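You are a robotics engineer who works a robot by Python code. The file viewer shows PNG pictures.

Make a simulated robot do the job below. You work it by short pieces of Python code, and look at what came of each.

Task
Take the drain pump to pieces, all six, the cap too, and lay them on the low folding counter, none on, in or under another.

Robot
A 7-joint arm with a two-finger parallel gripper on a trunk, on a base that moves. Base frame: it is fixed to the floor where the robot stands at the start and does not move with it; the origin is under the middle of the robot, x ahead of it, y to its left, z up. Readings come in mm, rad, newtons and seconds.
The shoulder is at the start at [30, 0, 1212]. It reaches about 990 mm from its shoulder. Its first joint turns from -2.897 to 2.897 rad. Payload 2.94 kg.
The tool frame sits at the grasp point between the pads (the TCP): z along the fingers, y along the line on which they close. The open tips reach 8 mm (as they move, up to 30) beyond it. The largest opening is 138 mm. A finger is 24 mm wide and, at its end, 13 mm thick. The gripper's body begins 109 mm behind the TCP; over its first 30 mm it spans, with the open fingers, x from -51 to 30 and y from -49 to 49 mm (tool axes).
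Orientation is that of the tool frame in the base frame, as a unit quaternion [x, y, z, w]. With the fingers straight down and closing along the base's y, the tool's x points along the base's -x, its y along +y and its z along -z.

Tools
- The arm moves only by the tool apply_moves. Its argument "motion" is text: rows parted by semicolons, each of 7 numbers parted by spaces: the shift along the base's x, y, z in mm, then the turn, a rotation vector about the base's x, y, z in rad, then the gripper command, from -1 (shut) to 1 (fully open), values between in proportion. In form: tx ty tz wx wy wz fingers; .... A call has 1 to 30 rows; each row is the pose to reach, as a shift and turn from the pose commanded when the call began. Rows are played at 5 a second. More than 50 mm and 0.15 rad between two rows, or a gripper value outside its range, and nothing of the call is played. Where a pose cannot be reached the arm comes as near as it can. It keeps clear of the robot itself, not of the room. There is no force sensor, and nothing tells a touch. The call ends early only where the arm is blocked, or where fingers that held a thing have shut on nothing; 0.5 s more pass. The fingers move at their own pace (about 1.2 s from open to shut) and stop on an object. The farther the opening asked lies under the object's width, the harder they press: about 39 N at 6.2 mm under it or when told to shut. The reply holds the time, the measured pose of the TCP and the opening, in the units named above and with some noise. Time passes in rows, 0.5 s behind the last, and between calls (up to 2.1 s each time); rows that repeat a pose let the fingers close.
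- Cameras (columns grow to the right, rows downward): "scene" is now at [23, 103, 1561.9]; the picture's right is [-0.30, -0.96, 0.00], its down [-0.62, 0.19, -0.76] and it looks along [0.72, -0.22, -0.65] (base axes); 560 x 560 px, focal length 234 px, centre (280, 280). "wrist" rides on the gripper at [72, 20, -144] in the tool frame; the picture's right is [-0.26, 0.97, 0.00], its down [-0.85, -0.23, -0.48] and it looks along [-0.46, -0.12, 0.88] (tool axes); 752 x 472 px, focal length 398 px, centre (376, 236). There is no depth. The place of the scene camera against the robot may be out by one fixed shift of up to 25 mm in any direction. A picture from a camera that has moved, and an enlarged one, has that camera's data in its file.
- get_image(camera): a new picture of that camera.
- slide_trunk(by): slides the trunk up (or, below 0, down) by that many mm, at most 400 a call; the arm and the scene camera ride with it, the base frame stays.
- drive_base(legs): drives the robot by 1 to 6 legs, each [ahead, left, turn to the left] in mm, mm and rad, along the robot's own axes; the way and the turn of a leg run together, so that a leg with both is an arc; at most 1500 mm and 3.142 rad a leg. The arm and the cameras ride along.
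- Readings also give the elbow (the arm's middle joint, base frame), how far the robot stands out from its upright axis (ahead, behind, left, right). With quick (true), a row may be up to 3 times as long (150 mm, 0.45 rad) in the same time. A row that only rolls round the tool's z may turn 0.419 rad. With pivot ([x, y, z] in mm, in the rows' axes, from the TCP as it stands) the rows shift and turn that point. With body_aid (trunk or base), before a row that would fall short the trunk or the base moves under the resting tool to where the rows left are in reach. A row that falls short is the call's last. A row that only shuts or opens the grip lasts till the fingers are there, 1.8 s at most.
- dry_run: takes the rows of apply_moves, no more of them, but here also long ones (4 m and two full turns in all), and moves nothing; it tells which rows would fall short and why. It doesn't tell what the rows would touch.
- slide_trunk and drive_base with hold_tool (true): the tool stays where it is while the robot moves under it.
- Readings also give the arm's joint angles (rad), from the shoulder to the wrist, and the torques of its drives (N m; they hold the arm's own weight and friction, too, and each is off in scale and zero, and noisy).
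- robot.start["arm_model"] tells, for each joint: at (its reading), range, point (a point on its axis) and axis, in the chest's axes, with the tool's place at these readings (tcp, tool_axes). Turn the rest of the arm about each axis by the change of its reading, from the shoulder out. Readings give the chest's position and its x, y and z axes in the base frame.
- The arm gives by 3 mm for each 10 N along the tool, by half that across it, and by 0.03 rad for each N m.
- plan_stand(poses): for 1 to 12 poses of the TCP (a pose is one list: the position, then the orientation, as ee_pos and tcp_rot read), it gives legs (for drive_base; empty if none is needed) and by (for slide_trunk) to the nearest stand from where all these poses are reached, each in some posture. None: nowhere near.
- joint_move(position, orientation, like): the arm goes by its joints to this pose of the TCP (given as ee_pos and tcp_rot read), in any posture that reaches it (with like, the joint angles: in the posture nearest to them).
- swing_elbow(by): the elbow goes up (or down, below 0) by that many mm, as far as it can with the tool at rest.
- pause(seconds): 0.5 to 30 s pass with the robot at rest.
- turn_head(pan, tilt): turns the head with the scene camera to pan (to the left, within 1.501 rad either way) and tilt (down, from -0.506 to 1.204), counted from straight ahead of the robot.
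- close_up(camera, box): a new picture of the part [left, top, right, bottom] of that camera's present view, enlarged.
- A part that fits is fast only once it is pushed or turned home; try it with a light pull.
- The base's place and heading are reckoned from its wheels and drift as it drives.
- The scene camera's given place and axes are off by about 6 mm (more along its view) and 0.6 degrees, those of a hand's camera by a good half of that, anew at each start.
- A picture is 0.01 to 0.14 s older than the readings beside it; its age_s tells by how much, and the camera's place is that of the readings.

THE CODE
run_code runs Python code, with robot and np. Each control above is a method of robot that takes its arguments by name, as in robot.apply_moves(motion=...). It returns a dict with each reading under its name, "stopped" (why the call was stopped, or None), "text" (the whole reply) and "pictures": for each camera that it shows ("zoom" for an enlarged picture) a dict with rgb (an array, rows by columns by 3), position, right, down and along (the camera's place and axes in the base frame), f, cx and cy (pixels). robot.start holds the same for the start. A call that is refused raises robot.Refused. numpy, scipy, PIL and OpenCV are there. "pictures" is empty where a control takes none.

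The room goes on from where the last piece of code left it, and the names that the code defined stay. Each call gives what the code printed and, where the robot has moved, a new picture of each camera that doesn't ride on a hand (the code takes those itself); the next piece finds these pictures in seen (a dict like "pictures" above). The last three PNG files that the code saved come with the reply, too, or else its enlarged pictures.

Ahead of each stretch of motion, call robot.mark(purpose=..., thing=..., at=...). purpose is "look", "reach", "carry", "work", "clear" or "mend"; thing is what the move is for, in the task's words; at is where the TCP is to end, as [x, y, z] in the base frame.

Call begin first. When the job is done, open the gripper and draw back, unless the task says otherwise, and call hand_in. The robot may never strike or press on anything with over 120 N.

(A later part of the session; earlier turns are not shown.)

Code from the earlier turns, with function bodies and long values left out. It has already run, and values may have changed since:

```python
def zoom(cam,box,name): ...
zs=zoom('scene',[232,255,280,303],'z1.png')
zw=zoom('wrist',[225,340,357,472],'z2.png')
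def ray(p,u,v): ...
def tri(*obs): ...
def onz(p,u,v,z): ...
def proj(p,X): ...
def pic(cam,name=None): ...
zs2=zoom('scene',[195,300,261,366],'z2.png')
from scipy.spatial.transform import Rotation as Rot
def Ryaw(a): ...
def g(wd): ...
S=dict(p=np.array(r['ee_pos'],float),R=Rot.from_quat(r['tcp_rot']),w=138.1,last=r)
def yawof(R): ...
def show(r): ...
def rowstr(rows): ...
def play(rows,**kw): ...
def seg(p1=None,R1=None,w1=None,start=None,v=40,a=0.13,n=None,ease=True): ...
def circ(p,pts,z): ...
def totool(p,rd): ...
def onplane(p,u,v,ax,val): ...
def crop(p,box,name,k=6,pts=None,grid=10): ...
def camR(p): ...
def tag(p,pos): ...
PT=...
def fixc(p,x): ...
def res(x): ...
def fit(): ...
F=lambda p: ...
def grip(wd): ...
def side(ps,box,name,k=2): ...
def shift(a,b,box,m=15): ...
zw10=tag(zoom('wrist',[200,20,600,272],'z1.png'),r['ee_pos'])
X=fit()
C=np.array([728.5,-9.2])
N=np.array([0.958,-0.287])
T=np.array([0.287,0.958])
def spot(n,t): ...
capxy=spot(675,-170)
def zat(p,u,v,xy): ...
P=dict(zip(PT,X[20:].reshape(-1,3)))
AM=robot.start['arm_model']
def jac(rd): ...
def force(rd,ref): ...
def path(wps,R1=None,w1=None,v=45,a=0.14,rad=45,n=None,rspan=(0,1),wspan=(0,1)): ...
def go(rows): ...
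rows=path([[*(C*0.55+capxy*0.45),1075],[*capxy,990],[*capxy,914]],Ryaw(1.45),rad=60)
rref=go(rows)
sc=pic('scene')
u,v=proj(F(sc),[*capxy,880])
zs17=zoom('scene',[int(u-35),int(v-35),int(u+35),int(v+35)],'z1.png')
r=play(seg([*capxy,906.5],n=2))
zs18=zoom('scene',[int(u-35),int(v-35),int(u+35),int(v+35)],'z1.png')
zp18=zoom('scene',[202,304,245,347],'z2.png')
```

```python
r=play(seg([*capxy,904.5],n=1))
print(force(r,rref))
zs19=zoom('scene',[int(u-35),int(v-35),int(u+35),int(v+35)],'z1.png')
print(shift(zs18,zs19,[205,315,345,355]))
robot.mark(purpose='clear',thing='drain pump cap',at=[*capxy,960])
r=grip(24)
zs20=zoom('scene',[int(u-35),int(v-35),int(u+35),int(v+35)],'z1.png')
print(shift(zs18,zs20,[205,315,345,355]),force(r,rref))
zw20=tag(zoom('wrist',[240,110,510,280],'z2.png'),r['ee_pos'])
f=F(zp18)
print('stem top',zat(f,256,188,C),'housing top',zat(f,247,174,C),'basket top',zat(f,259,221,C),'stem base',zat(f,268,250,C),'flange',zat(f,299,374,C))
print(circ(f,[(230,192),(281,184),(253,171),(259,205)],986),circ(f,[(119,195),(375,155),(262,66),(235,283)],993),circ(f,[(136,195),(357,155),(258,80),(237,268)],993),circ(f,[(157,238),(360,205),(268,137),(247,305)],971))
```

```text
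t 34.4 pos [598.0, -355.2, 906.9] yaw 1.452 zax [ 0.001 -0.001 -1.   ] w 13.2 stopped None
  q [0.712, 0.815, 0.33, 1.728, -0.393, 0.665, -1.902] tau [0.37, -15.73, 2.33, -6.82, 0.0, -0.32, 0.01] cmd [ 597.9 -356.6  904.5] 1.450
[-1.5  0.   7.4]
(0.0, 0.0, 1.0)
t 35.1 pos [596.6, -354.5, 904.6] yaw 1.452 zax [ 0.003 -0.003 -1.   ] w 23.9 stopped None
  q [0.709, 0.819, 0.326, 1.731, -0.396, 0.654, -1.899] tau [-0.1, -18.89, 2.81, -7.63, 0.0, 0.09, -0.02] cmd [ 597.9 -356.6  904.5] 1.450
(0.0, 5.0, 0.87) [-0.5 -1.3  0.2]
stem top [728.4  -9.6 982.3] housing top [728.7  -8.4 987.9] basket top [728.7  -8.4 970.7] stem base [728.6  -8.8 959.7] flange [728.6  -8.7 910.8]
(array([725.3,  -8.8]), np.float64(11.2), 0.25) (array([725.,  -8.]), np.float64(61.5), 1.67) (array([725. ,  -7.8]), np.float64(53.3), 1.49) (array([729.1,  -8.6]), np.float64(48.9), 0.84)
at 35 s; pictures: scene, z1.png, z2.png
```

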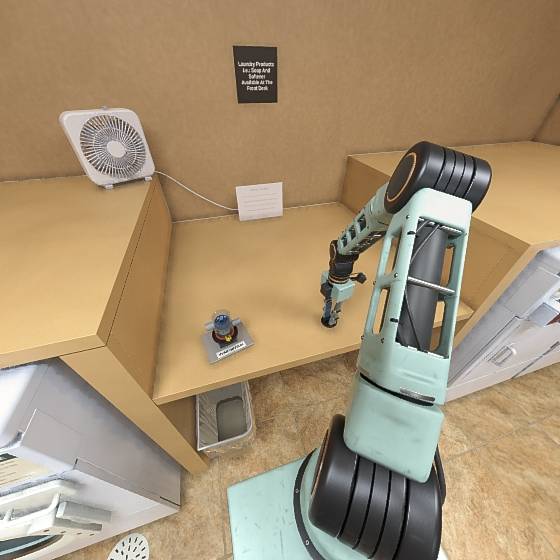

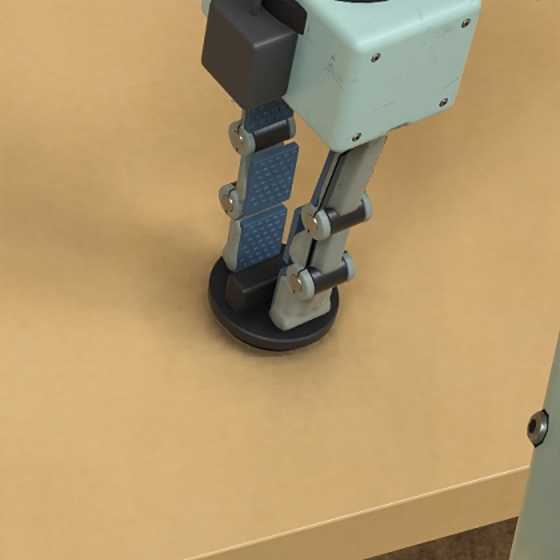

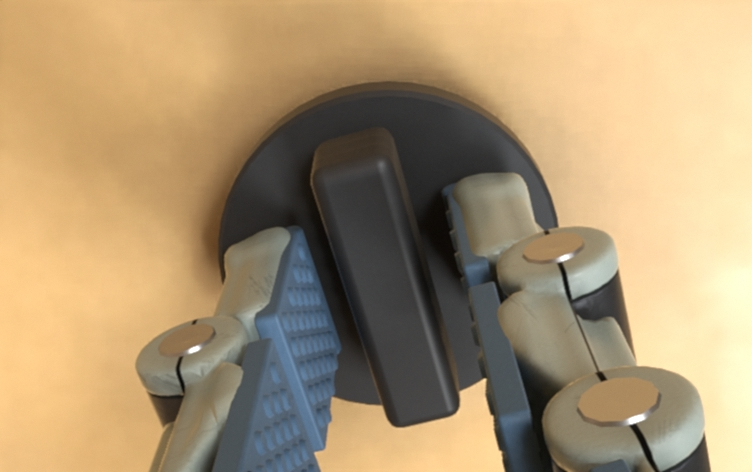

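```python
robot.mark(purpose='reach',thing='drain pump filter basket',at=[*C,1003])
rows=path([[*capxy,1000],[*(C*0.5+capxy*0.5),1065],[*C,1065],[*C,1045]],Ryaw(0.2),17,rad=60,rspan=(0.15,1),wspan=(0.4,0.5))
r=go(rows);rref=r
zw21=tag(zoom('wrist',[260,90,500,241],'z2.png'),r['ee_pos'])
zs21=zoom('scene',[190,292,250,352],'z1.png')
```

```text
t 38.5 pos [728.6, -8.5, 1045.6] yaw 0.198 zax [-0.002  0.004 -1.   ] w 16.7 stopped None
  q [-0.101, 0.532, 0.236, 1.717, -0.145, 0.913, -0.091] tau [0.69, -16.81, 2.01, -9.06, 0.07, 0.12, -0.02] cmd [ 728.5   -9.2 1045. ] 0.200
at 38 s; pictures: scene, z2.png, z1.png
```

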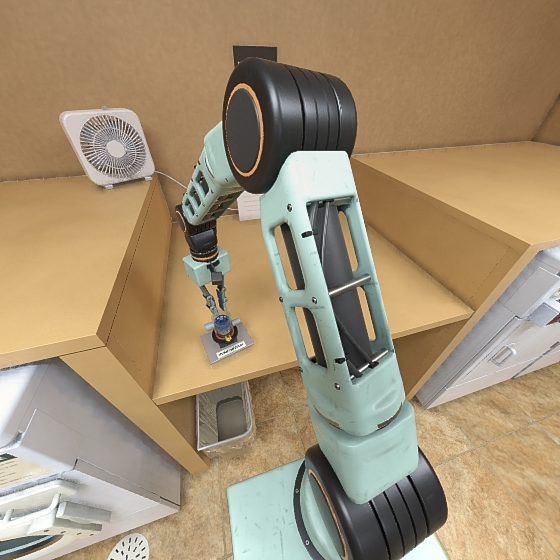

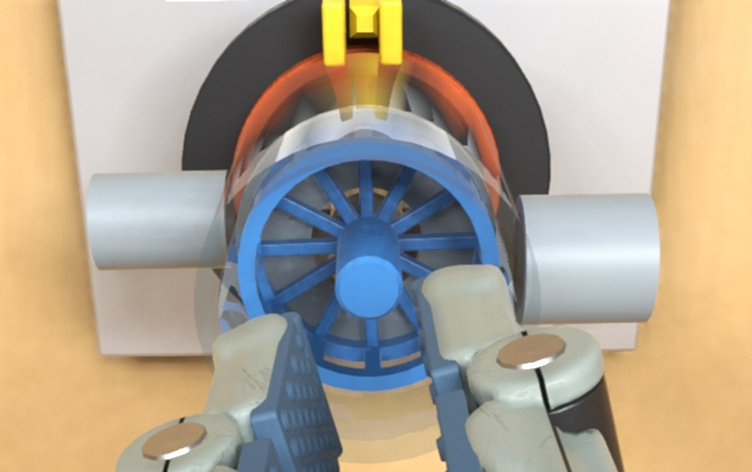

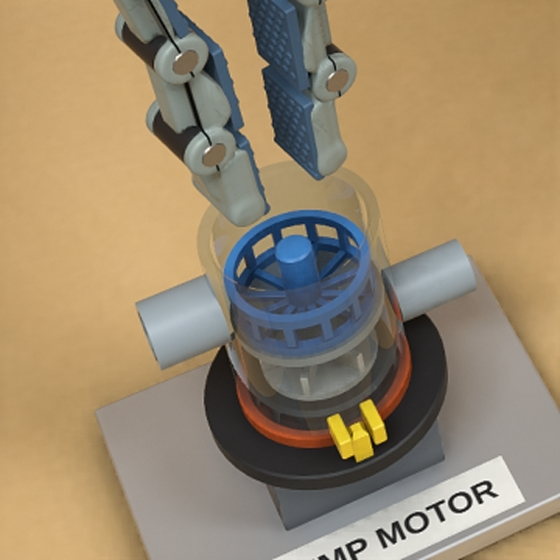

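```python
f=F(zw21)
print('stem top',zat(f,368.5,287,C),'basket top',zat(f,369,268,C),'stem base',zat(f,368,243,C))
print(circ(f,[(336,287),(401,287),(368,256),(368,319)],983))
print('basket out',circ(f,[(238,268),(500,268),(370,391),(368,143)],972),'in',circ(f,[(255,268),(483,268),(368,160)],972))
for z in(989,992):print('housing out',circ(f,[(194,315),(543,315),(375,464)],z),'in',circ(f,[(218,315),(520,315),(375,445)],z))
t=totool(f,r)
for p in [(213,345),(499,272),(487,265),(232,325),(297,312),(414,283)]: print(p,onplane(t,*p,0,11),onplane(t,*p,0,9),onplane(t,*p,2,27))
print(proj(F(zs21),[[*C,983],[*C,1016]]))
```

```text
stem top [728.5  -9.1 983.4] basket top [728.5  -9.  973.5] stem base [728.5  -9.1 959.2]
(array([728.8,  -9.1]), np.float64(11.5), 0.07)
basket out (array([730. ,  -9.1]), np.float64(47.7), 0.08) in (array([730.1,  -9.1]), np.float64(41.7), 0.0)
housing out (array([730.6,  -9.3]), np.float64(59.9), 0.0) in (array([730.7,  -9.2]), np.float64(51.8), 0.0)
housing out (array([729.4,  -9.2]), np.float64(59.0), 0.0) in (array([729.6,  -9.1]), np.float64(51.1), 0.0)
(213, 345) [ 11.  -21.5  24.9] [  9.  -22.8  30.3] [ 10.2 -22.   27. ]
(499, 272) [11.  21.2 24.2] [ 9.  21.3 29.5] [ 9.9 21.3 27. ]
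(487, 265) [11.  19.8 28.1] [ 9.  19.9 33.6] [11.4 19.8 27. ]
(232, 325) [ 11.  -19.2  31.1] [  9.  -20.4  36.6] [ 12.5 -18.3  27. ]
(297, 312) [11.  -8.9 29.4] [ 9.  -9.8 34.9] [11.9 -8.5 27. ]
(414, 283) [11.   9.  28.6] [ 9.   8.7 34.1] [11.6  9.1 27. ]
[[293.5238 246.1509]
 [276.4909 178.822 ]]
at 38 s; pictures: none, as the robot has not moved
```

```python
C=np.array([728.9,-9.5])
r=play(seg([*C,1004],n=4))
print(force(r,rref))
zw22=tag(zoom('wrist',[260,110,500,261],'z2.png'),r['ee_pos'])
zs22=zoom('scene',[190,292,250,352],'z1.png')
```

```text
t 39.7 pos [728.2, -8.1, 1004.0] yaw 0.200 zax [-0.005  0.006 -1.   ] w 16.7 stopped None
  q [-0.11, 0.599, 0.222, 1.744, -0.164, 0.82, -0.08] tau [0.45, -16.9, 1.34, -8.96, -0.03, 0.11, 0.01] cmd [ 728.9   -9.5 1004. ] 0.200
[ 0.2  0.4 -0.1]
at 40 s; pictures: scene, z2.png, z1.png
```

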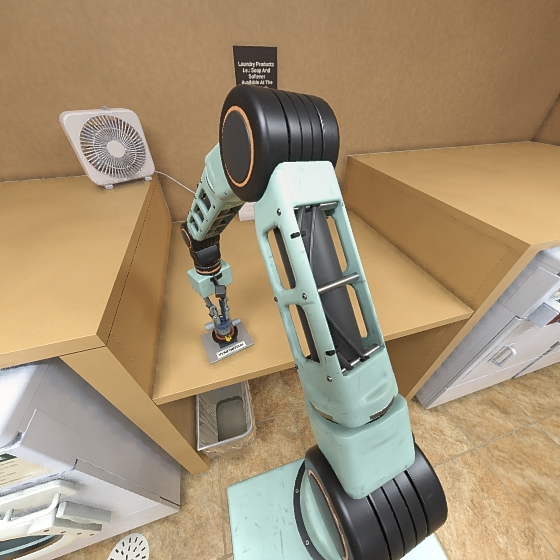

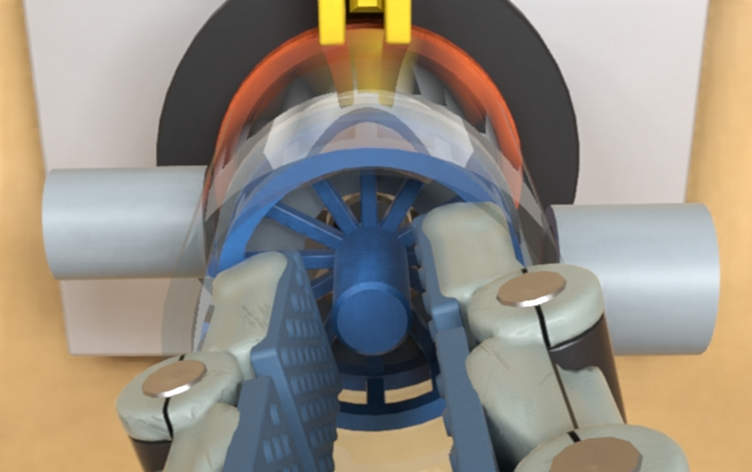

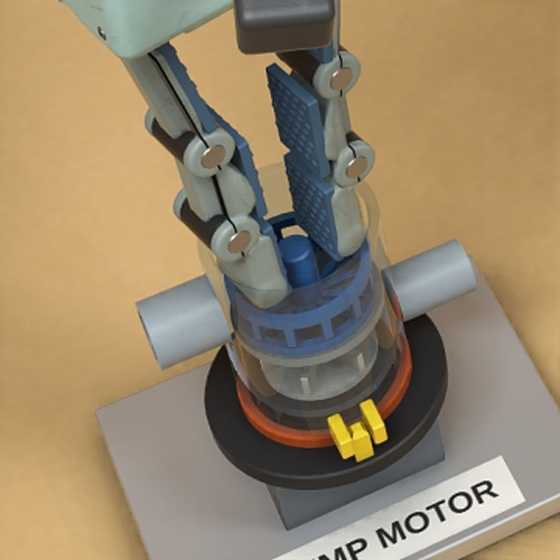

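```python
r=grip(5)
basxy=spot(775,-150)
robot.mark(purpose='carry',thing='drain pump filter basket',at=[*basxy,910])
r=play(seg([*C,1020],n=3));print(force(r,rref))
zs23=zoom('scene',[190,292,250,352],'z1.png')
print(shift(zs22,zs23,[130,290,190,375]),shift(zs22,zs23,[420,232,485,305]))
```

```text
t 40.9 pos [728.1, -8.2, 1003.9] yaw 0.200 zax [-0.004  0.004 -1.   ] w 11.8 stopped None
  q [-0.112, 0.597, 0.222, 1.744, -0.164, 0.82, -0.08] tau [0.5, -17.23, 1.71, -9.3, 0.11, 0.2, -0.01] cmd [ 728.9   -9.5 1004. ] 0.200
t 41.8 pos [729.6, -9.1, 1019.2] yaw 0.200 zax [-0.004  0.004 -1.   ] w 11.8 stopped None
  q [-0.106, 0.571, 0.227, 1.735, -0.157, 0.855, -0.086] tau [0.5, -16.47, 1.75, -9.69, 0.19, 0.19, -0.05] cmd [ 728.9   -9.5 1020. ] 0.200
[-1.2  0.   0.8]
(0.0, 0.0, 1.0) (0.0, 0.0, 1.0)
at 42 s; pictures: scene, z1.png
```

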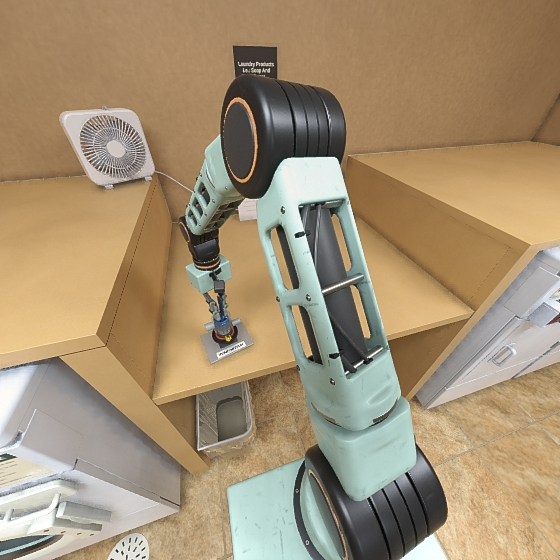

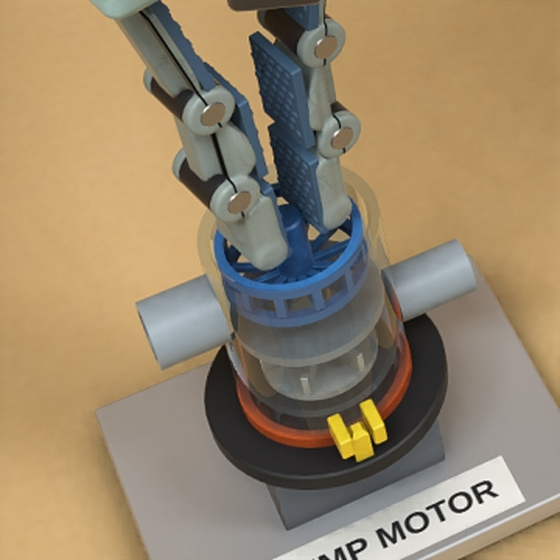

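```python
f=F(zs23);dd=(C-f['position'][:2]);dd/=np.linalg.norm(dd)
print('basket bottom',zat(f,299,327,C-dd*23.8),'top',zat(f,291,293,C-dd*23.8),'shelf',zat(f,307,357,C-dd*25.5),zat(f,309,366,C-dd*25.5))
rows=seg([*C,1048],n=2,ease=False)
sv=dict(S);S['p']=rows[-1][0]
rows+=path([[*C,1075],[*(C*0.4+basxy*0.6),1060],[*basxy,975],[*basxy,915]],Ryaw(-0.1),rad=50)
S.update(sv)
r=go(rows);rref=r
sc=pic('scene');u,v=proj(F(sc),[*basxy,880])
zs24=zoom('scene',[int(u-30),int(v-30),int(u+30),int(v+30)],'z1.png')
zp24=zoom('scene',[202,304,245,347],'z2.png')
```

```text
basket bottom [706.6   0.1 970.8] top [706.5  -0.1 988.1] shelf [704.9   0.4 957.2] [704.9   0.5 952.4]
t 45.5 pos [699.6, -367.0, 913.4] yaw -0.098 zax [-0.    -0.004 -1.   ] w 11.8 stopped None
  q [0.417, 0.951, 0.091, 1.353, -0.103, 0.84, -0.485] tau [0.34, -21.9, 1.36, -9.34, -0.05, 0.03, 0.03] cmd [ 699.4 -366.1  915. ] -0.100
at 45 s; pictures: scene, z1.png, z2.png
```

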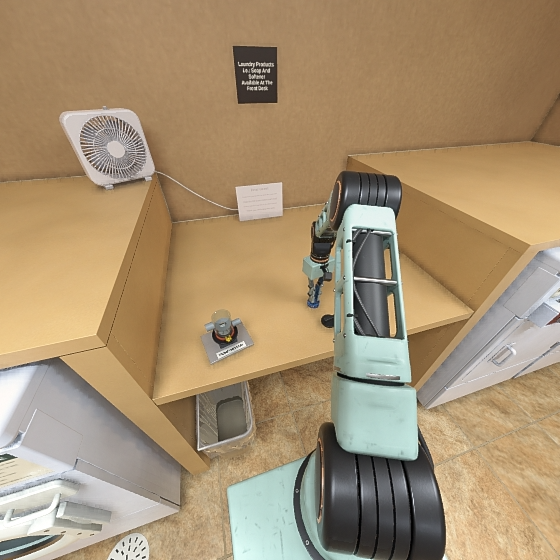

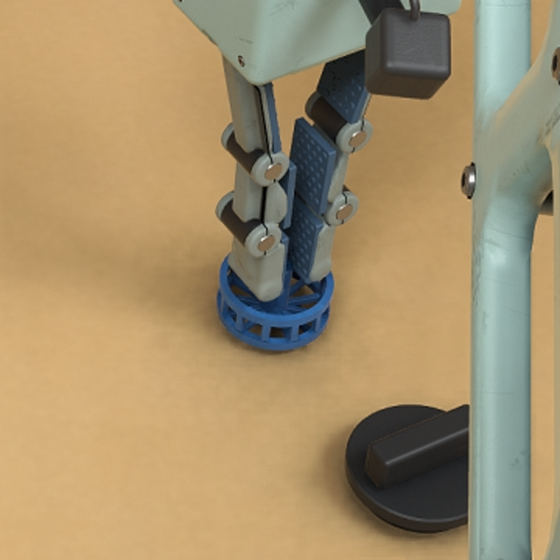

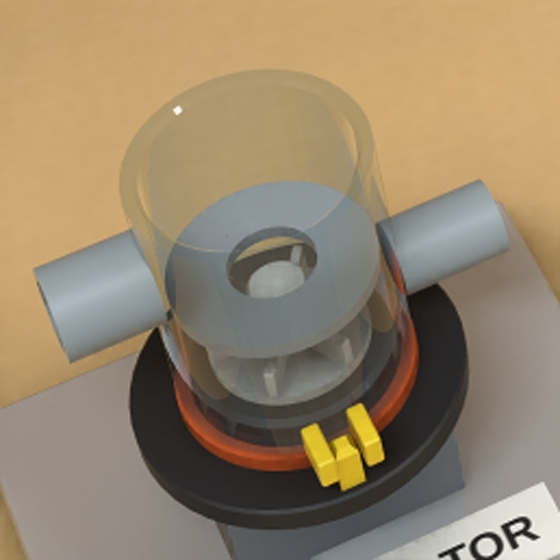

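```python
r=play(seg([*basxy,910.5],n=1));print(force(r,rref))
robot.mark(purpose='clear',thing='drain pump filter basket',at=[*basxy,960])
r=play([(np.array([*basxy,911.5]),S['R'],24)])
robot.mark(purpose='reach',thing='drain pump housing',at=[*C,993])
rows=path([[*basxy,1000],[*(C*0.5+basxy*0.5),1060],[*C,1060],[*C,1035]],Ryaw(1.25),78,rad=60,rspan=(0.15,1),wspan=(0.25,0.7))
r=go(rows);rref=r
zw25=tag(zoom('wrist',[220,60,540,261],'z2.png'),r['ee_pos'])
zs25=zoom('scene',[190,292,250,352],'z1.png')
z=zoom('scene',[285,280,345,340],'z3.png')
```

```text
t 46.0 pos [698.8, -366.5, 908.9] yaw -0.096 zax [-0.    -0.004 -1.   ] w 11.8 stopped None
  q [0.417, 0.96, 0.091, 1.351, -0.103, 0.834, -0.485] tau [0.53, -21.63, 1.06, -8.83, 0.09, 0.09, 0.02] cmd [ 699.4 -366.1  910.5] -0.100
[ 0.8 -0.2  0.2]
t 46.7 pos [698.5, -366.5, 909.4] yaw -0.096 zax [-0.    -0.004 -1.   ] w 24.5 stopped None
  q [0.417, 0.958, 0.091, 1.353, -0.103, 0.834, -0.485] tau [0.59, -21.42, 1.13, -9.36, -0.01, 0.2, -0.06] cmd [ 699.4 -366.1  911.5] -0.100
t 50.5 pos [728.0, -8.2, 1035.0] yaw 1.250 zax [ 0.  0. -1.] w 78.2 stopped None
  q [0.068, 0.578, 0.463, 1.733, -0.318, 0.902, -1.005] tau [0.31, -16.91, 3.13, -9.16, 0.12, 0.1, 0.02] cmd [ 728.9   -9.5 1035. ] 1.250
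at 51 s; pictures: scene, z2.png, z1.png, z3.png
```

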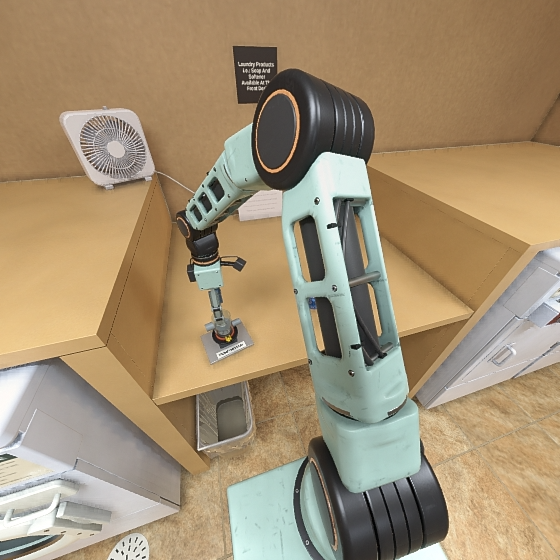

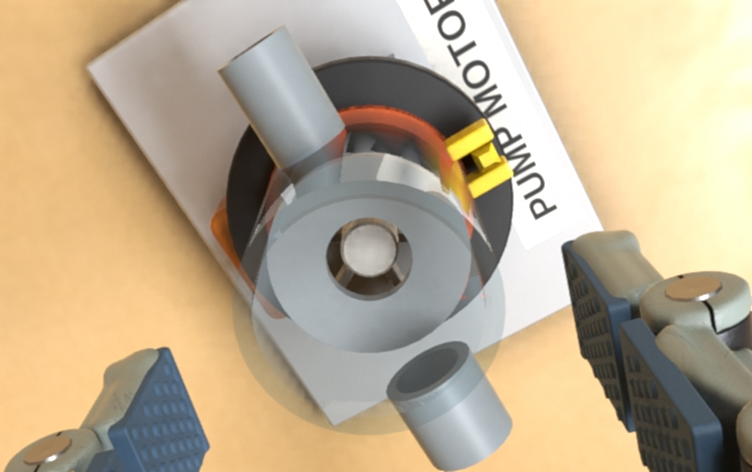

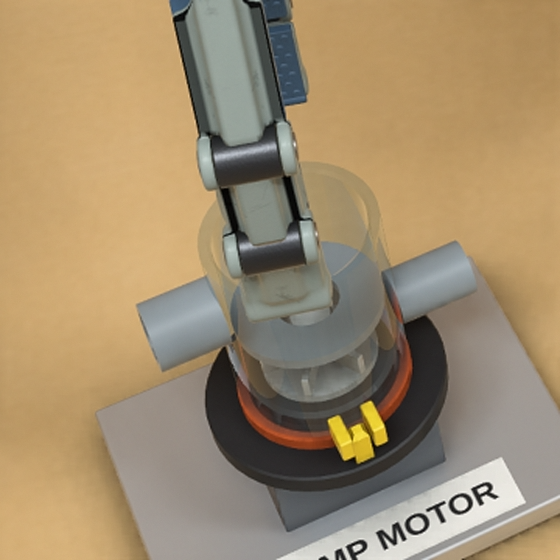

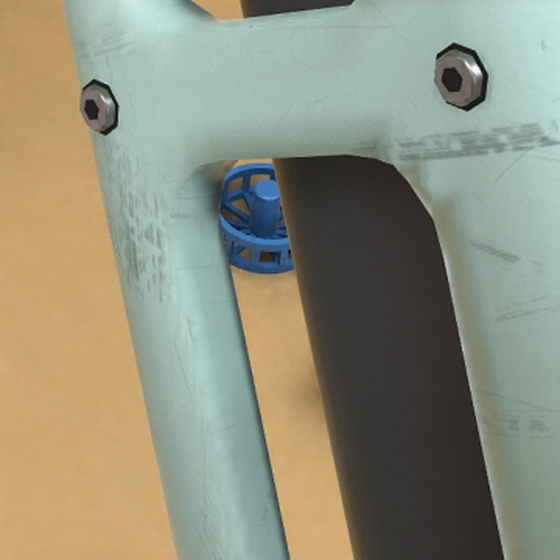

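```python
rows=seg([*C,996],n=3)
rows+=[(rows[-1][0],rows[-1][1],53)]
r=play(rows);print(force(r,rref))
houxy=spot(815,-25)
robot.mark(purpose='carry',thing='drain pump housing',at=[*houxy,943])
r=play(seg([*C,1014],n=3));print(force(r,rref))
zs26=zoom('scene',[190,292,250,352],'z1.png')
zw26=tag(zoom('wrist',[220,60,540,261],'z2.png'),r['ee_pos'])
```

```text
t 52.5 pos [728.1, -9.1, 995.5] yaw 1.250 zax [-0.001  0.002 -1.   ] w 58.4 stopped None
  q [0.045, 0.642, 0.435, 1.752, -0.353, 0.824, -0.981] tau [0.39, -16.08, 3.02, -8.82, 0.19, 0.43, -0.04] cmd [728.9  -9.5 996. ] 1.250
[0.3 0.1 1.4]
t 53.5 pos [727.1, -9.0, 1013.5] yaw 1.250 zax [-0.001  0.002 -1.   ] w 58.4 stopped None
  q [0.058, 0.611, 0.449, 1.745, -0.335, 0.86, -0.995] tau [0.38, -16.15, 3.07, -9.45, 0.01, 0.12, -0.06] cmd [ 728.9   -9.5 1014. ] 1.250
[-1.1  0.1  1.8]
at 53 s; pictures: scene, z1.png, z2.png
```

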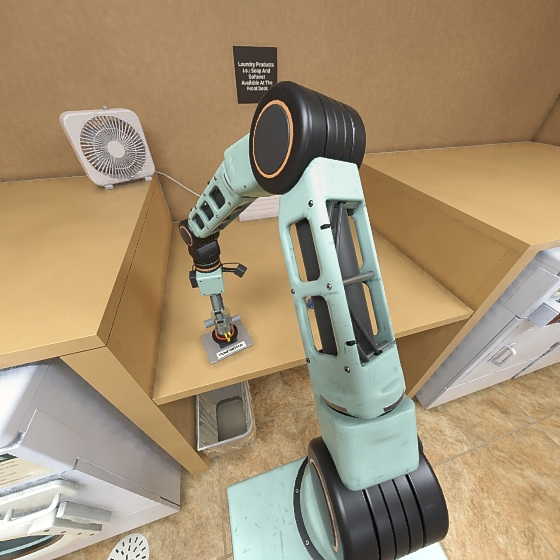

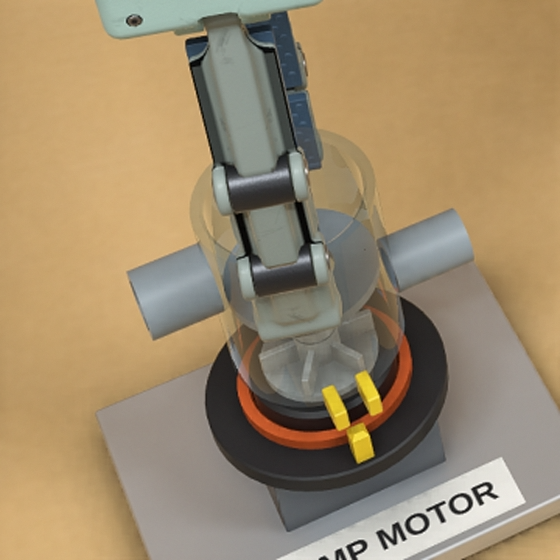

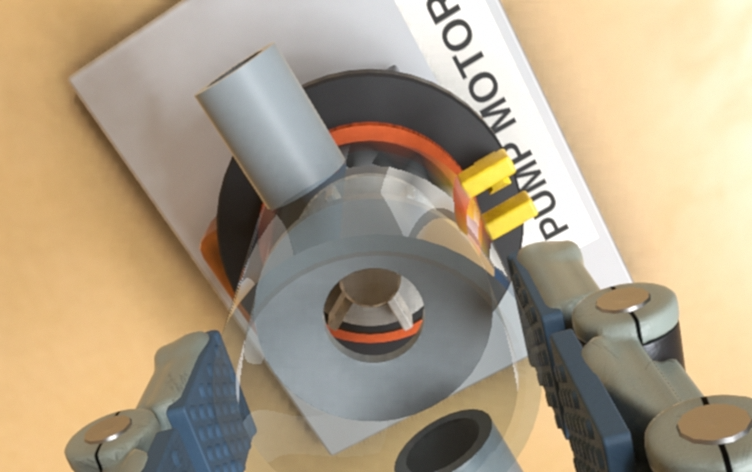

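```python
rows=seg([*C,1036],n=1,ease=False)
sv=dict(S);S['p']=rows[-1][0]
rows+=path([[*C,1068],[*(C*0.3+houxy*0.7),1055],[*houxy,990],[*houxy,947]],Ryaw(1.1),rad=50)
S.update(sv)
r=go(rows);rref=r
r=play(seg([*houxy,941],n=2));print(force(r,rref))
sc=pic('scene');u,v=proj(F(sc),[*houxy,900])
zs27=zoom('scene',[int(u-30),int(v-30),int(u+30),int(v+30)],'z1.png')
zp27=zoom('scene',[206,311,245,350],'z2.png')
```

```text
t 56.4 pos [772.1, -257.6, 946.5] yaw 1.098 zax [-0.002 -0.001 -1.   ] w 58.4 stopped None
  q [0.358, 0.944, 0.36, 1.312, -0.358, 0.949, -1.312] tau [-0.39, -21.66, 3.02, -9.76, -0.03, 0.26, 0.03] cmd [ 773.6 -257.9  947. ] 1.100
t 57.2 pos [773.0, -259.0, 940.3] yaw 1.098 zax [-0.002 -0.001 -1.   ] w 58.4 stopped None
  q [0.356, 0.955, 0.356, 1.311, -0.36, 0.941, -1.311] tau [0.34, -22.0, 3.14, -9.41, 0.0, 0.21, -0.02] cmd [ 773.6 -257.9  941. ] 1.100
[ 1.   0.1 -0.8]
at 57 s; pictures: scene, z1.png, z2.png
```

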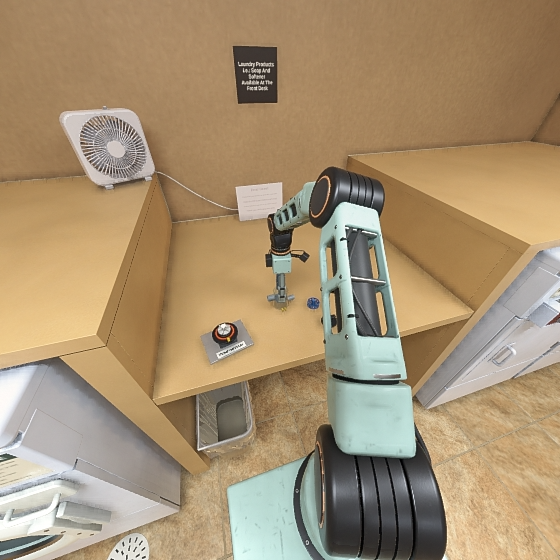

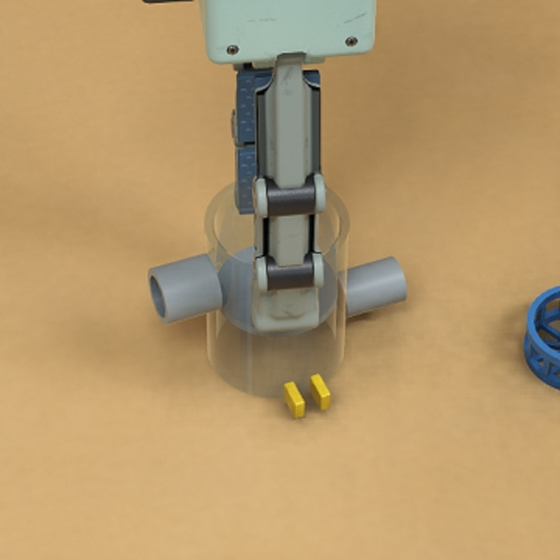

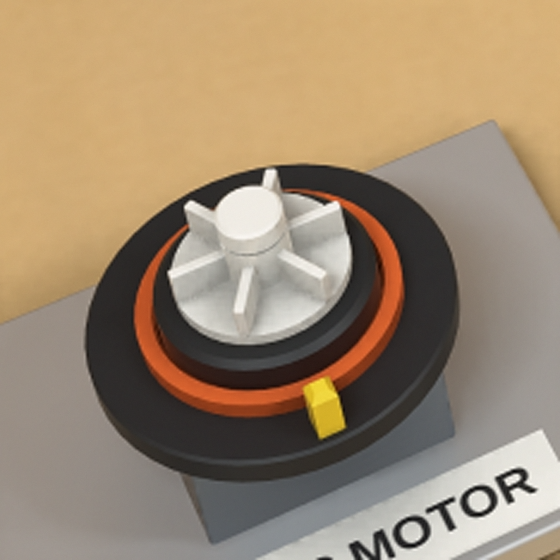

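```python
r=play(seg([*houxy,937.5],n=1));print(force(r,rref))
zs28=zoom('scene',[int(u-30),int(v-30),int(u+30),int(v+30)],'z1.png')
print(shift(zs27,zs28,[278,370,335,422]),proj(F(zs28),[[*houxy,870],[*houxy,866.5]]))
f=F(zp27)
print('hub top',zat(f,249,212,C),'disc',zat(f,260,265,C),'ring',zat(f,268,295,C),'flange',zat(f,271,315,C))
print('hub',circ(f,[(215,217),(282,207),(254,185),(245,239)],949),'disc',circ(f,[(169,285),(351,255),(250,337),(205,325),(320,310)],928),'ring',circ(f,[(134,315),(403,275),(245,403),(180,385),(350,365)],915),'spigot',circ(f,[(153,310),(379,280),(250,372),(330,350)],921))
```

```text
t 57.6 pos [771.9, -258.4, 937.8] yaw 1.098 zax [-0.003  0.001 -1.   ] w 58.4 stopped None
  q [0.354, 0.96, 0.356, 1.307, -0.361, 0.941, -1.311] tau [0.45, -20.77, 2.87, -9.13, 0.08, 0.24, -0.07] cmd [ 773.6 -257.9  937.5] 1.100
[0.7 0.4 1.4]
(-0.25, 2.25, 0.98) [[281.1549 330.4878]
 [281.1192 336.217 ]]
hub top [728.9  -9.4 946.8] disc [729.   -8.9 928.1] ring [729.   -9.  917.1] flange [729.1  -8.5 909.8]
hub (array([727.2,  -8.9]), np.float64(14.6), 0.07) disc (array([729.9,  -9.5]), np.float64(40.1), 0.33) ring (array([731.9, -10.1]), np.float64(59.8), 0.23) spigot (array([730.2, -10. ]), np.float64(50.6), 0.31)
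at 58 s; pictures: scene, z1.png
```

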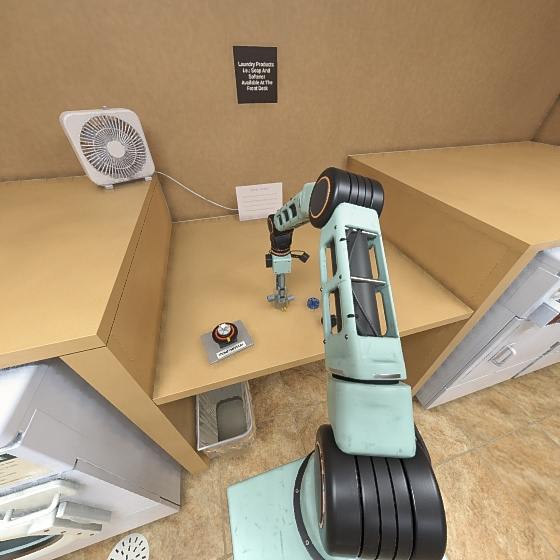

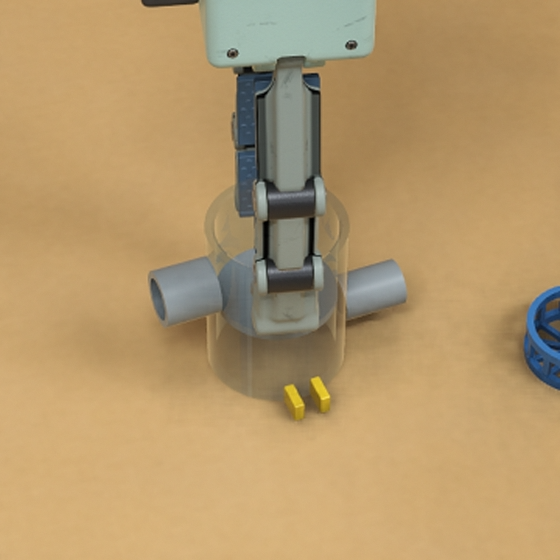

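```python
robot.mark(purpose='clear',thing='drain pump housing',at=[*houxy,990])
r=play([(np.array([*houxy,938.5]),S['R'],76)])
robot.mark(purpose='reach',thing='drain pump impeller',at=[*C,969])
rows=path([[*houxy,1025],[*C,1030],[*C,1000]],Ryaw(0.7),28,rad=40,rspan=(0.25,1),wspan=(0.4,0.8))
r=go(rows);rref=r
zw29=tag(zoom('wrist',[260,75,500,226],'z2.png'),r['ee_pos'])
zs29=zoom('scene',[195,300,250,355],'z1.png')
```

```text
t 58.3 pos [771.8, -258.4, 937.8] yaw 1.098 zax [-0.004  0.002 -1.   ] w 75.6 stopped None
  q [0.354, 0.96, 0.356, 1.307, -0.361, 0.941, -1.311] tau [0.44, -21.82, 3.19, -9.05, 0.0, 0.17, -0.01] cmd [ 773.6 -257.9  938.5] 1.100
t 61.0 pos [726.9, -9.6, 999.3] yaw 0.702 zax [-0.001 -0.004 -1.   ] w 27.5 stopped None
  q [-0.038, 0.616, 0.321, 1.749, -0.255, 0.819, -0.508] tau [0.72, -16.6, 2.73, -9.28, 0.12, 0.26, -0.01] cmd [ 728.9   -9.5 1000. ] 0.700
at 61 s; pictures: scene, z2.png, z1.png
```

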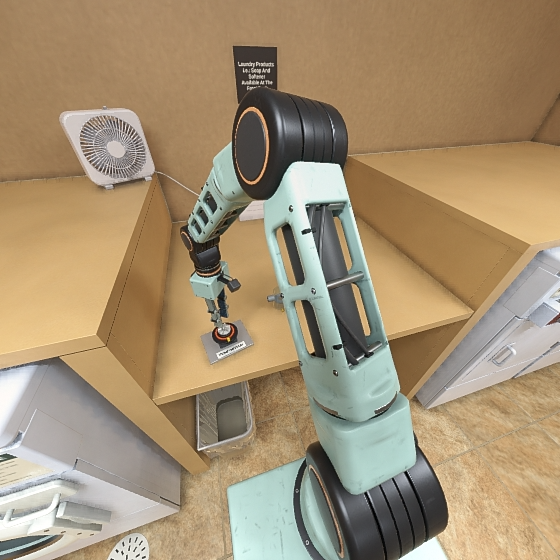

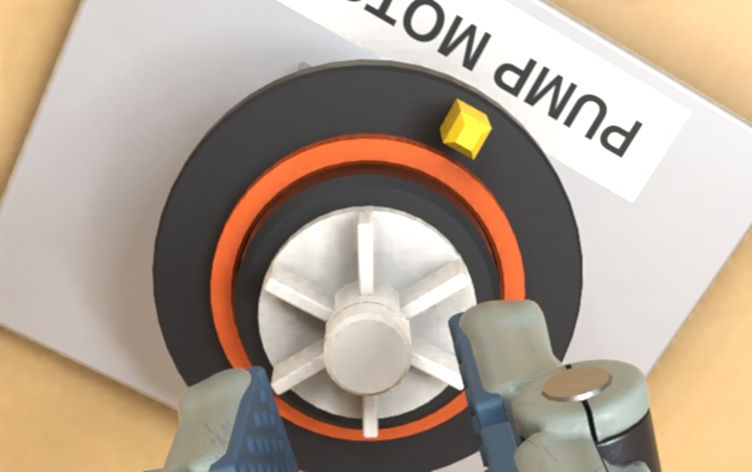

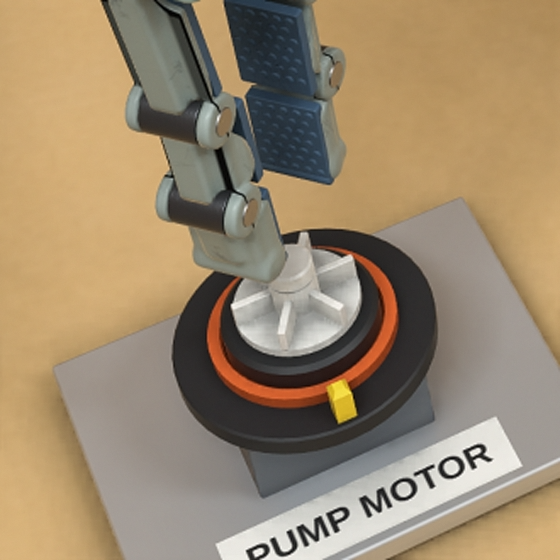

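```python
f=F(zw29);fs=F(zp27)
print('hub top',tri((f,368,354),(fs,249,212)))
print('vane tip',tri((f,463,267),(fs,240,307)),tri((f,367,217),(fs,325,278)),tri((f,269,284),(fs,340,203)))
print('post top',tri((f,467,132),(fs,320,383)))
for z in (915,918):print('ring out',circ(f,[(210,290),(525,285),(366,139),(330,436),(255,185),(480,183)],z),'in',circ(f,[(232,290),(503,285),(366,160),(275,195)],z))
for z in (925,928):print('disc',circ(f,[(258,313),(477,310),(340,210),(330,412),(410,410)],z))
print('flange',circ(f,[(153,270),(583,270),(366,65),(185,380)],910))
```

```text
hub top (array([727.8,  -9.8, 947.4]), [0.8, 0.8])
vane tip (array([710. ,  -0. , 940.4]), [1.7, 1.7]) (array([709. , -18.4, 938.6]), [1.1, 1.1]) (array([726.1, -29.2, 939. ]), [0.6, 0.6])
post top (array([691.4,  -8. , 929. ]), [1.1, 1.1])
ring out (array([728.5,  -9.9]), np.float64(59.8), 0.07) in (array([728.2, -10.1]), np.float64(51.5), 0.01)
ring out (array([727.6, -10.3]), np.float64(59.0), 0.07) in (array([727.3, -10.5]), np.float64(50.9), 0.01)
disc (array([728.7,  -9.9]), np.float64(40.5), 0.13)
disc (array([727.7, -10.4]), np.float64(39.9), 0.13)
flange (array([728.3,  -9.9]), np.float64(83.0), 0.06)
at 61 s; pictures: none, as the robot has not moved
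```

```python
C=np.array([729.2,-9.7])
rows=seg([*C,969.8],None,24,n=3)
rows+=[(rows[-1][0],rows[-1][1],6)]
r=play(rows);print(force(r,rref))
zw30=tag(zoom('wrist',[260,110,500,261],'z3.png'),r['ee_pos'])
impxy=spot(675,-75)
robot.mark(purpose='work',thing='drain pump impeller',at=[*C,977])
r=play(seg([*C,977],n=2));print(force(r,rref))
zw31=tag(zoom('wrist',[260,110,500,261],'z2.png'),r['ee_pos'])
zs31=zoom('scene',[195,300,250,355],'z1.png')
```

```text
t 62.6 pos [729.9, -9.4, 968.6] yaw 0.702 zax [-0.001 -0.004 -1.   ] w 15.4 stopped None
  q [-0.052, 0.67, 0.302, 1.759, -0.276, 0.754, -0.492] tau [-0.16, -18.62, 3.97, -8.25, 0.49, 0.71, -0.07] cmd [729.2  -9.7 969.8] 0.700
[ 4.1 -1.8 -5.9]
t 63.5 pos [727.5, -9.5, 975.7] yaw 0.702 zax [-0.001 -0.003 -1.   ] w 15.4 stopped None
  q [-0.049, 0.658, 0.307, 1.756, -0.271, 0.771, -0.497] tau [0.23, -16.71, 3.01, -8.71, 0.38, 0.51, -0.05] cmd [729.2  -9.7 977. ] 0.700
[ 1.4 -0.8 -0.9]
at 63 s; pictures: scene, z3.png, z2.png, z1.png
```

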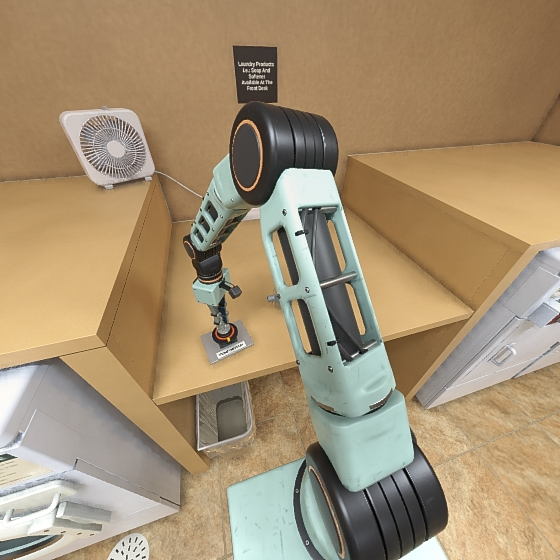

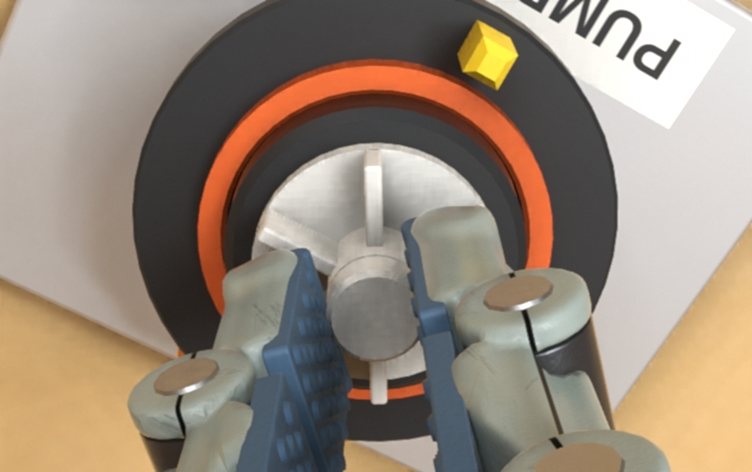

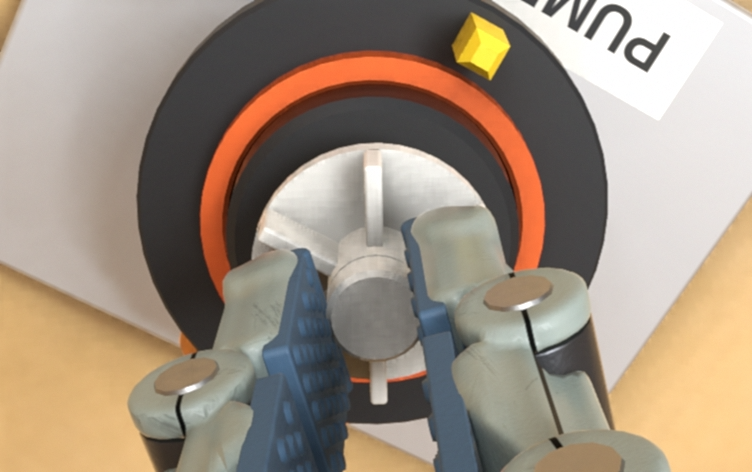

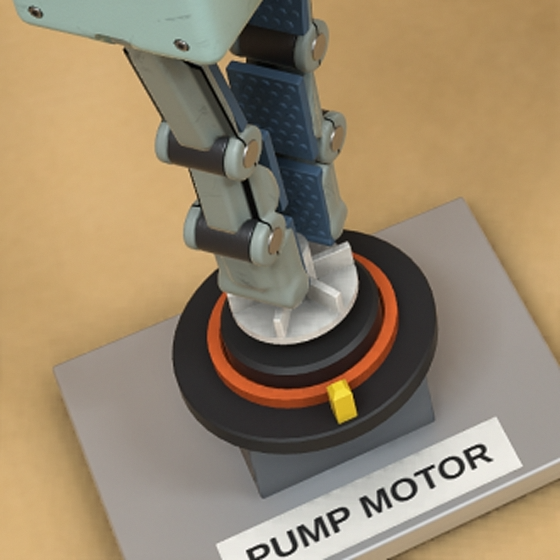

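```python
robot.mark(purpose='carry',thing='drain pump impeller',at=[*impxy,906])
r=play(seg([*C,1015],n=3));print(force(r,rref))
zs32=zoom('scene',[198,303,246,351],'z1.png')
zw32=tag(zoom('wrist',[260,75,500,226],'z2.png'),r['ee_pos'])
```

```text
t 64.4 pos [728.4, -9.0, 1013.5] yaw 0.702 zax [-0.001 -0.003 -1.   ] w 15.4 stopped None
  q [-0.033, 0.592, 0.328, 1.738, -0.243, 0.852, -0.518] tau [0.71, -16.25, 1.97, -9.56, 0.13, 0.22, -0.11] cmd [ 729.2   -9.7 1015. ] 0.700
[-0.9  0.7  1.1]
at 64 s; pictures: scene, z1.png, z2.png
```

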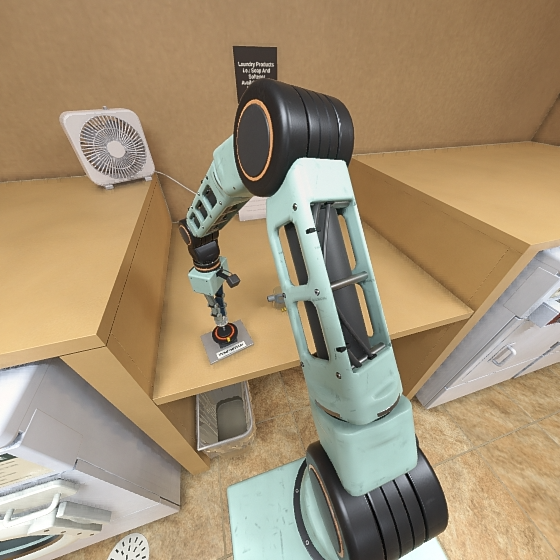

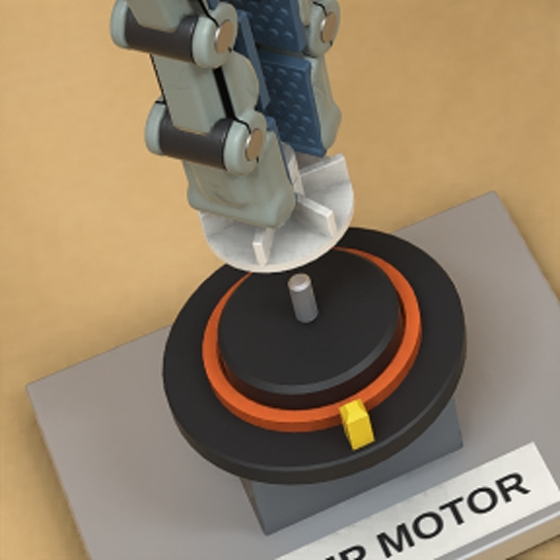

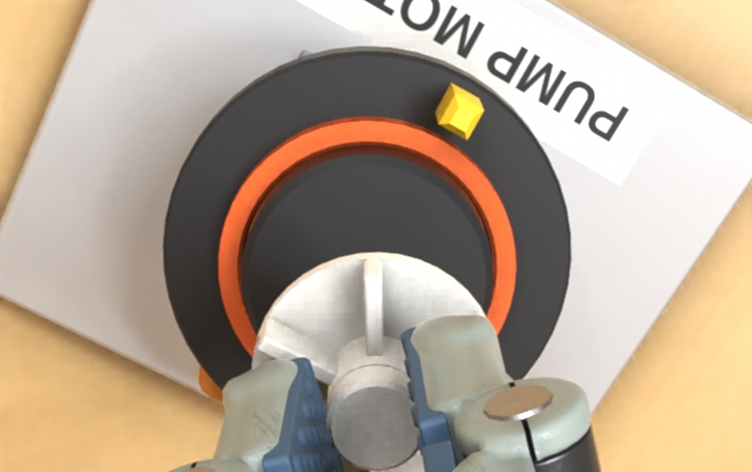

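```python
rows=path([[*(C*0.4+impxy*0.6),1015],[*impxy,960],[*impxy,911]],Ryaw(0.3),rad=50)
r=go(rows);rref=r
r=play(seg([*impxy,905],n=2));print(force(r,rref))
sc=pic('scene');u,v=proj(F(sc),[*impxy,880])
zs33=zoom('scene',[int(u-30),int(v-30),int(u+30),int(v+30)],'z1.png')
zp33=zoom('scene',[206,314,245,353],'z2.png')
```

```text
t 66.9 pos [624.5, -264.0, 910.2] yaw 0.299 zax [-0.003  0.004 -1.   ] w 15.4 stopped None
  q [0.405, 0.723, 0.145, 1.864, -0.178, 0.571, -0.731] tau [0.39, -17.59, 1.57, -7.55, 0.06, 0.07, -0.04] cmd [ 625.1 -265.6  911. ] 0.300
t 67.7 pos [622.9, -265.0, 905.6] yaw 0.299 zax [-0.002  0.002 -1.   ] w 15.4 stopped None
  q [0.403, 0.735, 0.143, 1.862, -0.182, 0.56, -0.73] tau [0.34, -17.34, 1.6, -8.02, 0.08, 0.18, 0.0] cmd [ 625.1 -265.6  905. ] 0.300
[-0.7  0.4  0.8]
at 68 s; pictures: scene, z1.png, z2.png
```

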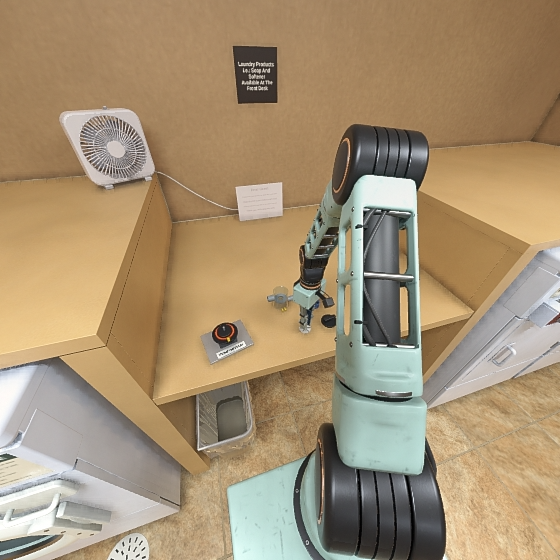

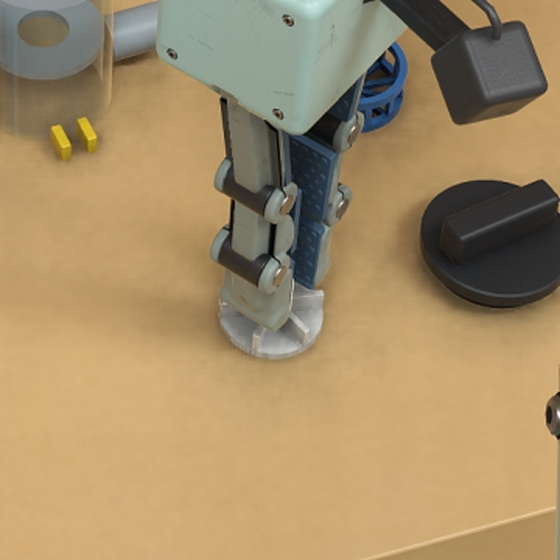

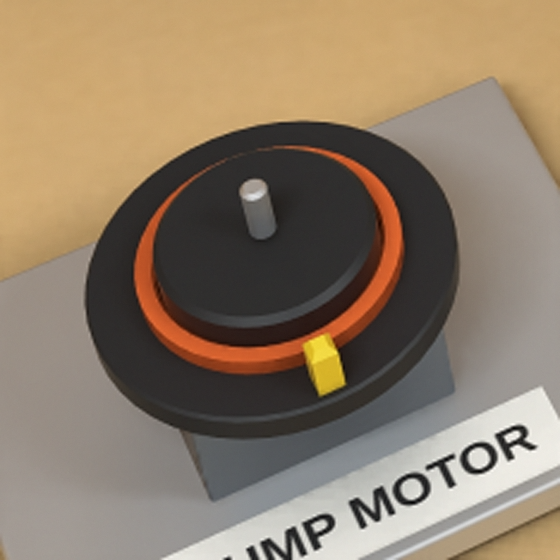

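```python
r=play(seg([*impxy,903],n=1));print(force(r,rref))
zs34=zoom('scene',[int(u-30),int(v-30),int(u+30),int(v+30)],'z1.png');print(shift(zs33,zs34,[220,330,325,362]))
robot.mark(purpose='clear',thing='drain pump impeller',at=[*impxy,950])
r=play([(np.array([*impxy,905]),S['R'],26)])
robot.mark(purpose='reach',thing='drain pump seal ring',at=[*C,939])
rows=path([[*impxy,985],[*C,1005],[*C,958]],Ryaw(0.2),70,rad=40,rspan=(0.25,1),wspan=(0.25,0.6))
r=go(rows);rref=r
zw35=tag(zoom('wrist',[220,80,540,281],'z2.png'),r['ee_pos'])
zs35=zoom('scene',[195,303,255,363],'z1.png')
def tl(p):
    f=F(p);q=dict(f);q['position']=p['Rt'].T@(f['position']-p['ee'])
    for k in('right','down','along'): q[k]=p['Rt'].T@f[k]
    return q
for n,p,a in [(60,zw10,[(206,340),(449,276)]),(78,zw25,[(168,348),(562,245)]),(58,zw26,[(218,331),(507,259)]),(15,zw30,[(306,250),(402,224)])]:
    print(n,[onplane(tl(p),*q,0,11.75) for q in a])
```

```text
t 68.1 pos [623.7, -265.0, 902.6] yaw 0.299 zax [-0.004  0.001 -1.   ] w 15.4 stopped None
  q [0.4, 0.738, 0.141, 1.861, -0.182, 0.559, -0.726] tau [-0.35, -15.55, 0.95, -7.07, 0.0, -0.14, 0.05] cmd [ 625.1 -265.6  903. ] 0.300
[-0.9  0.4  5. ]
(-2.5, 1.0, 0.96)
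t 68.8 pos [624.1, -264.8, 904.2] yaw 0.299 zax [-0.002  0.002 -1.   ] w 25.7 stopped None
  q [0.4, 0.735, 0.141, 1.862, -0.182, 0.56, -0.728] tau [0.84, -17.3, 1.46, -7.8, 0.08, 0.2, 0.02] cmd [ 625.1 -265.6  905. ] 0.300
t 71.7 pos [728.8, -8.8, 958.0] yaw 0.200 zax [-0.002  0.004 -1.   ] w 70.1 stopped None
  q [-0.15, 0.679, 0.171, 1.759, -0.159, 0.719, -0.084] tau [0.77, -17.77, 1.98, -8.74, 0.14, 0.24, -0.06] cmd [729.2  -9.7 958. ] 0.200
60 [array([ 11.8, -30.6,  27.6]), array([11.8, 30.7, 27.7])]
78 [array([ 11.7, -38.9,  25. ]), array([11.8, 39.3, 24.9])]
58 [array([ 11.8, -28.8,  27.1]), array([11.8, 28.9, 25.1])]
15 [array([11.8, -7.1, 26.1]), array([11.8,  7.3, 26.5])]
at 72 s; pictures: scene, z2.png, z1.png
```

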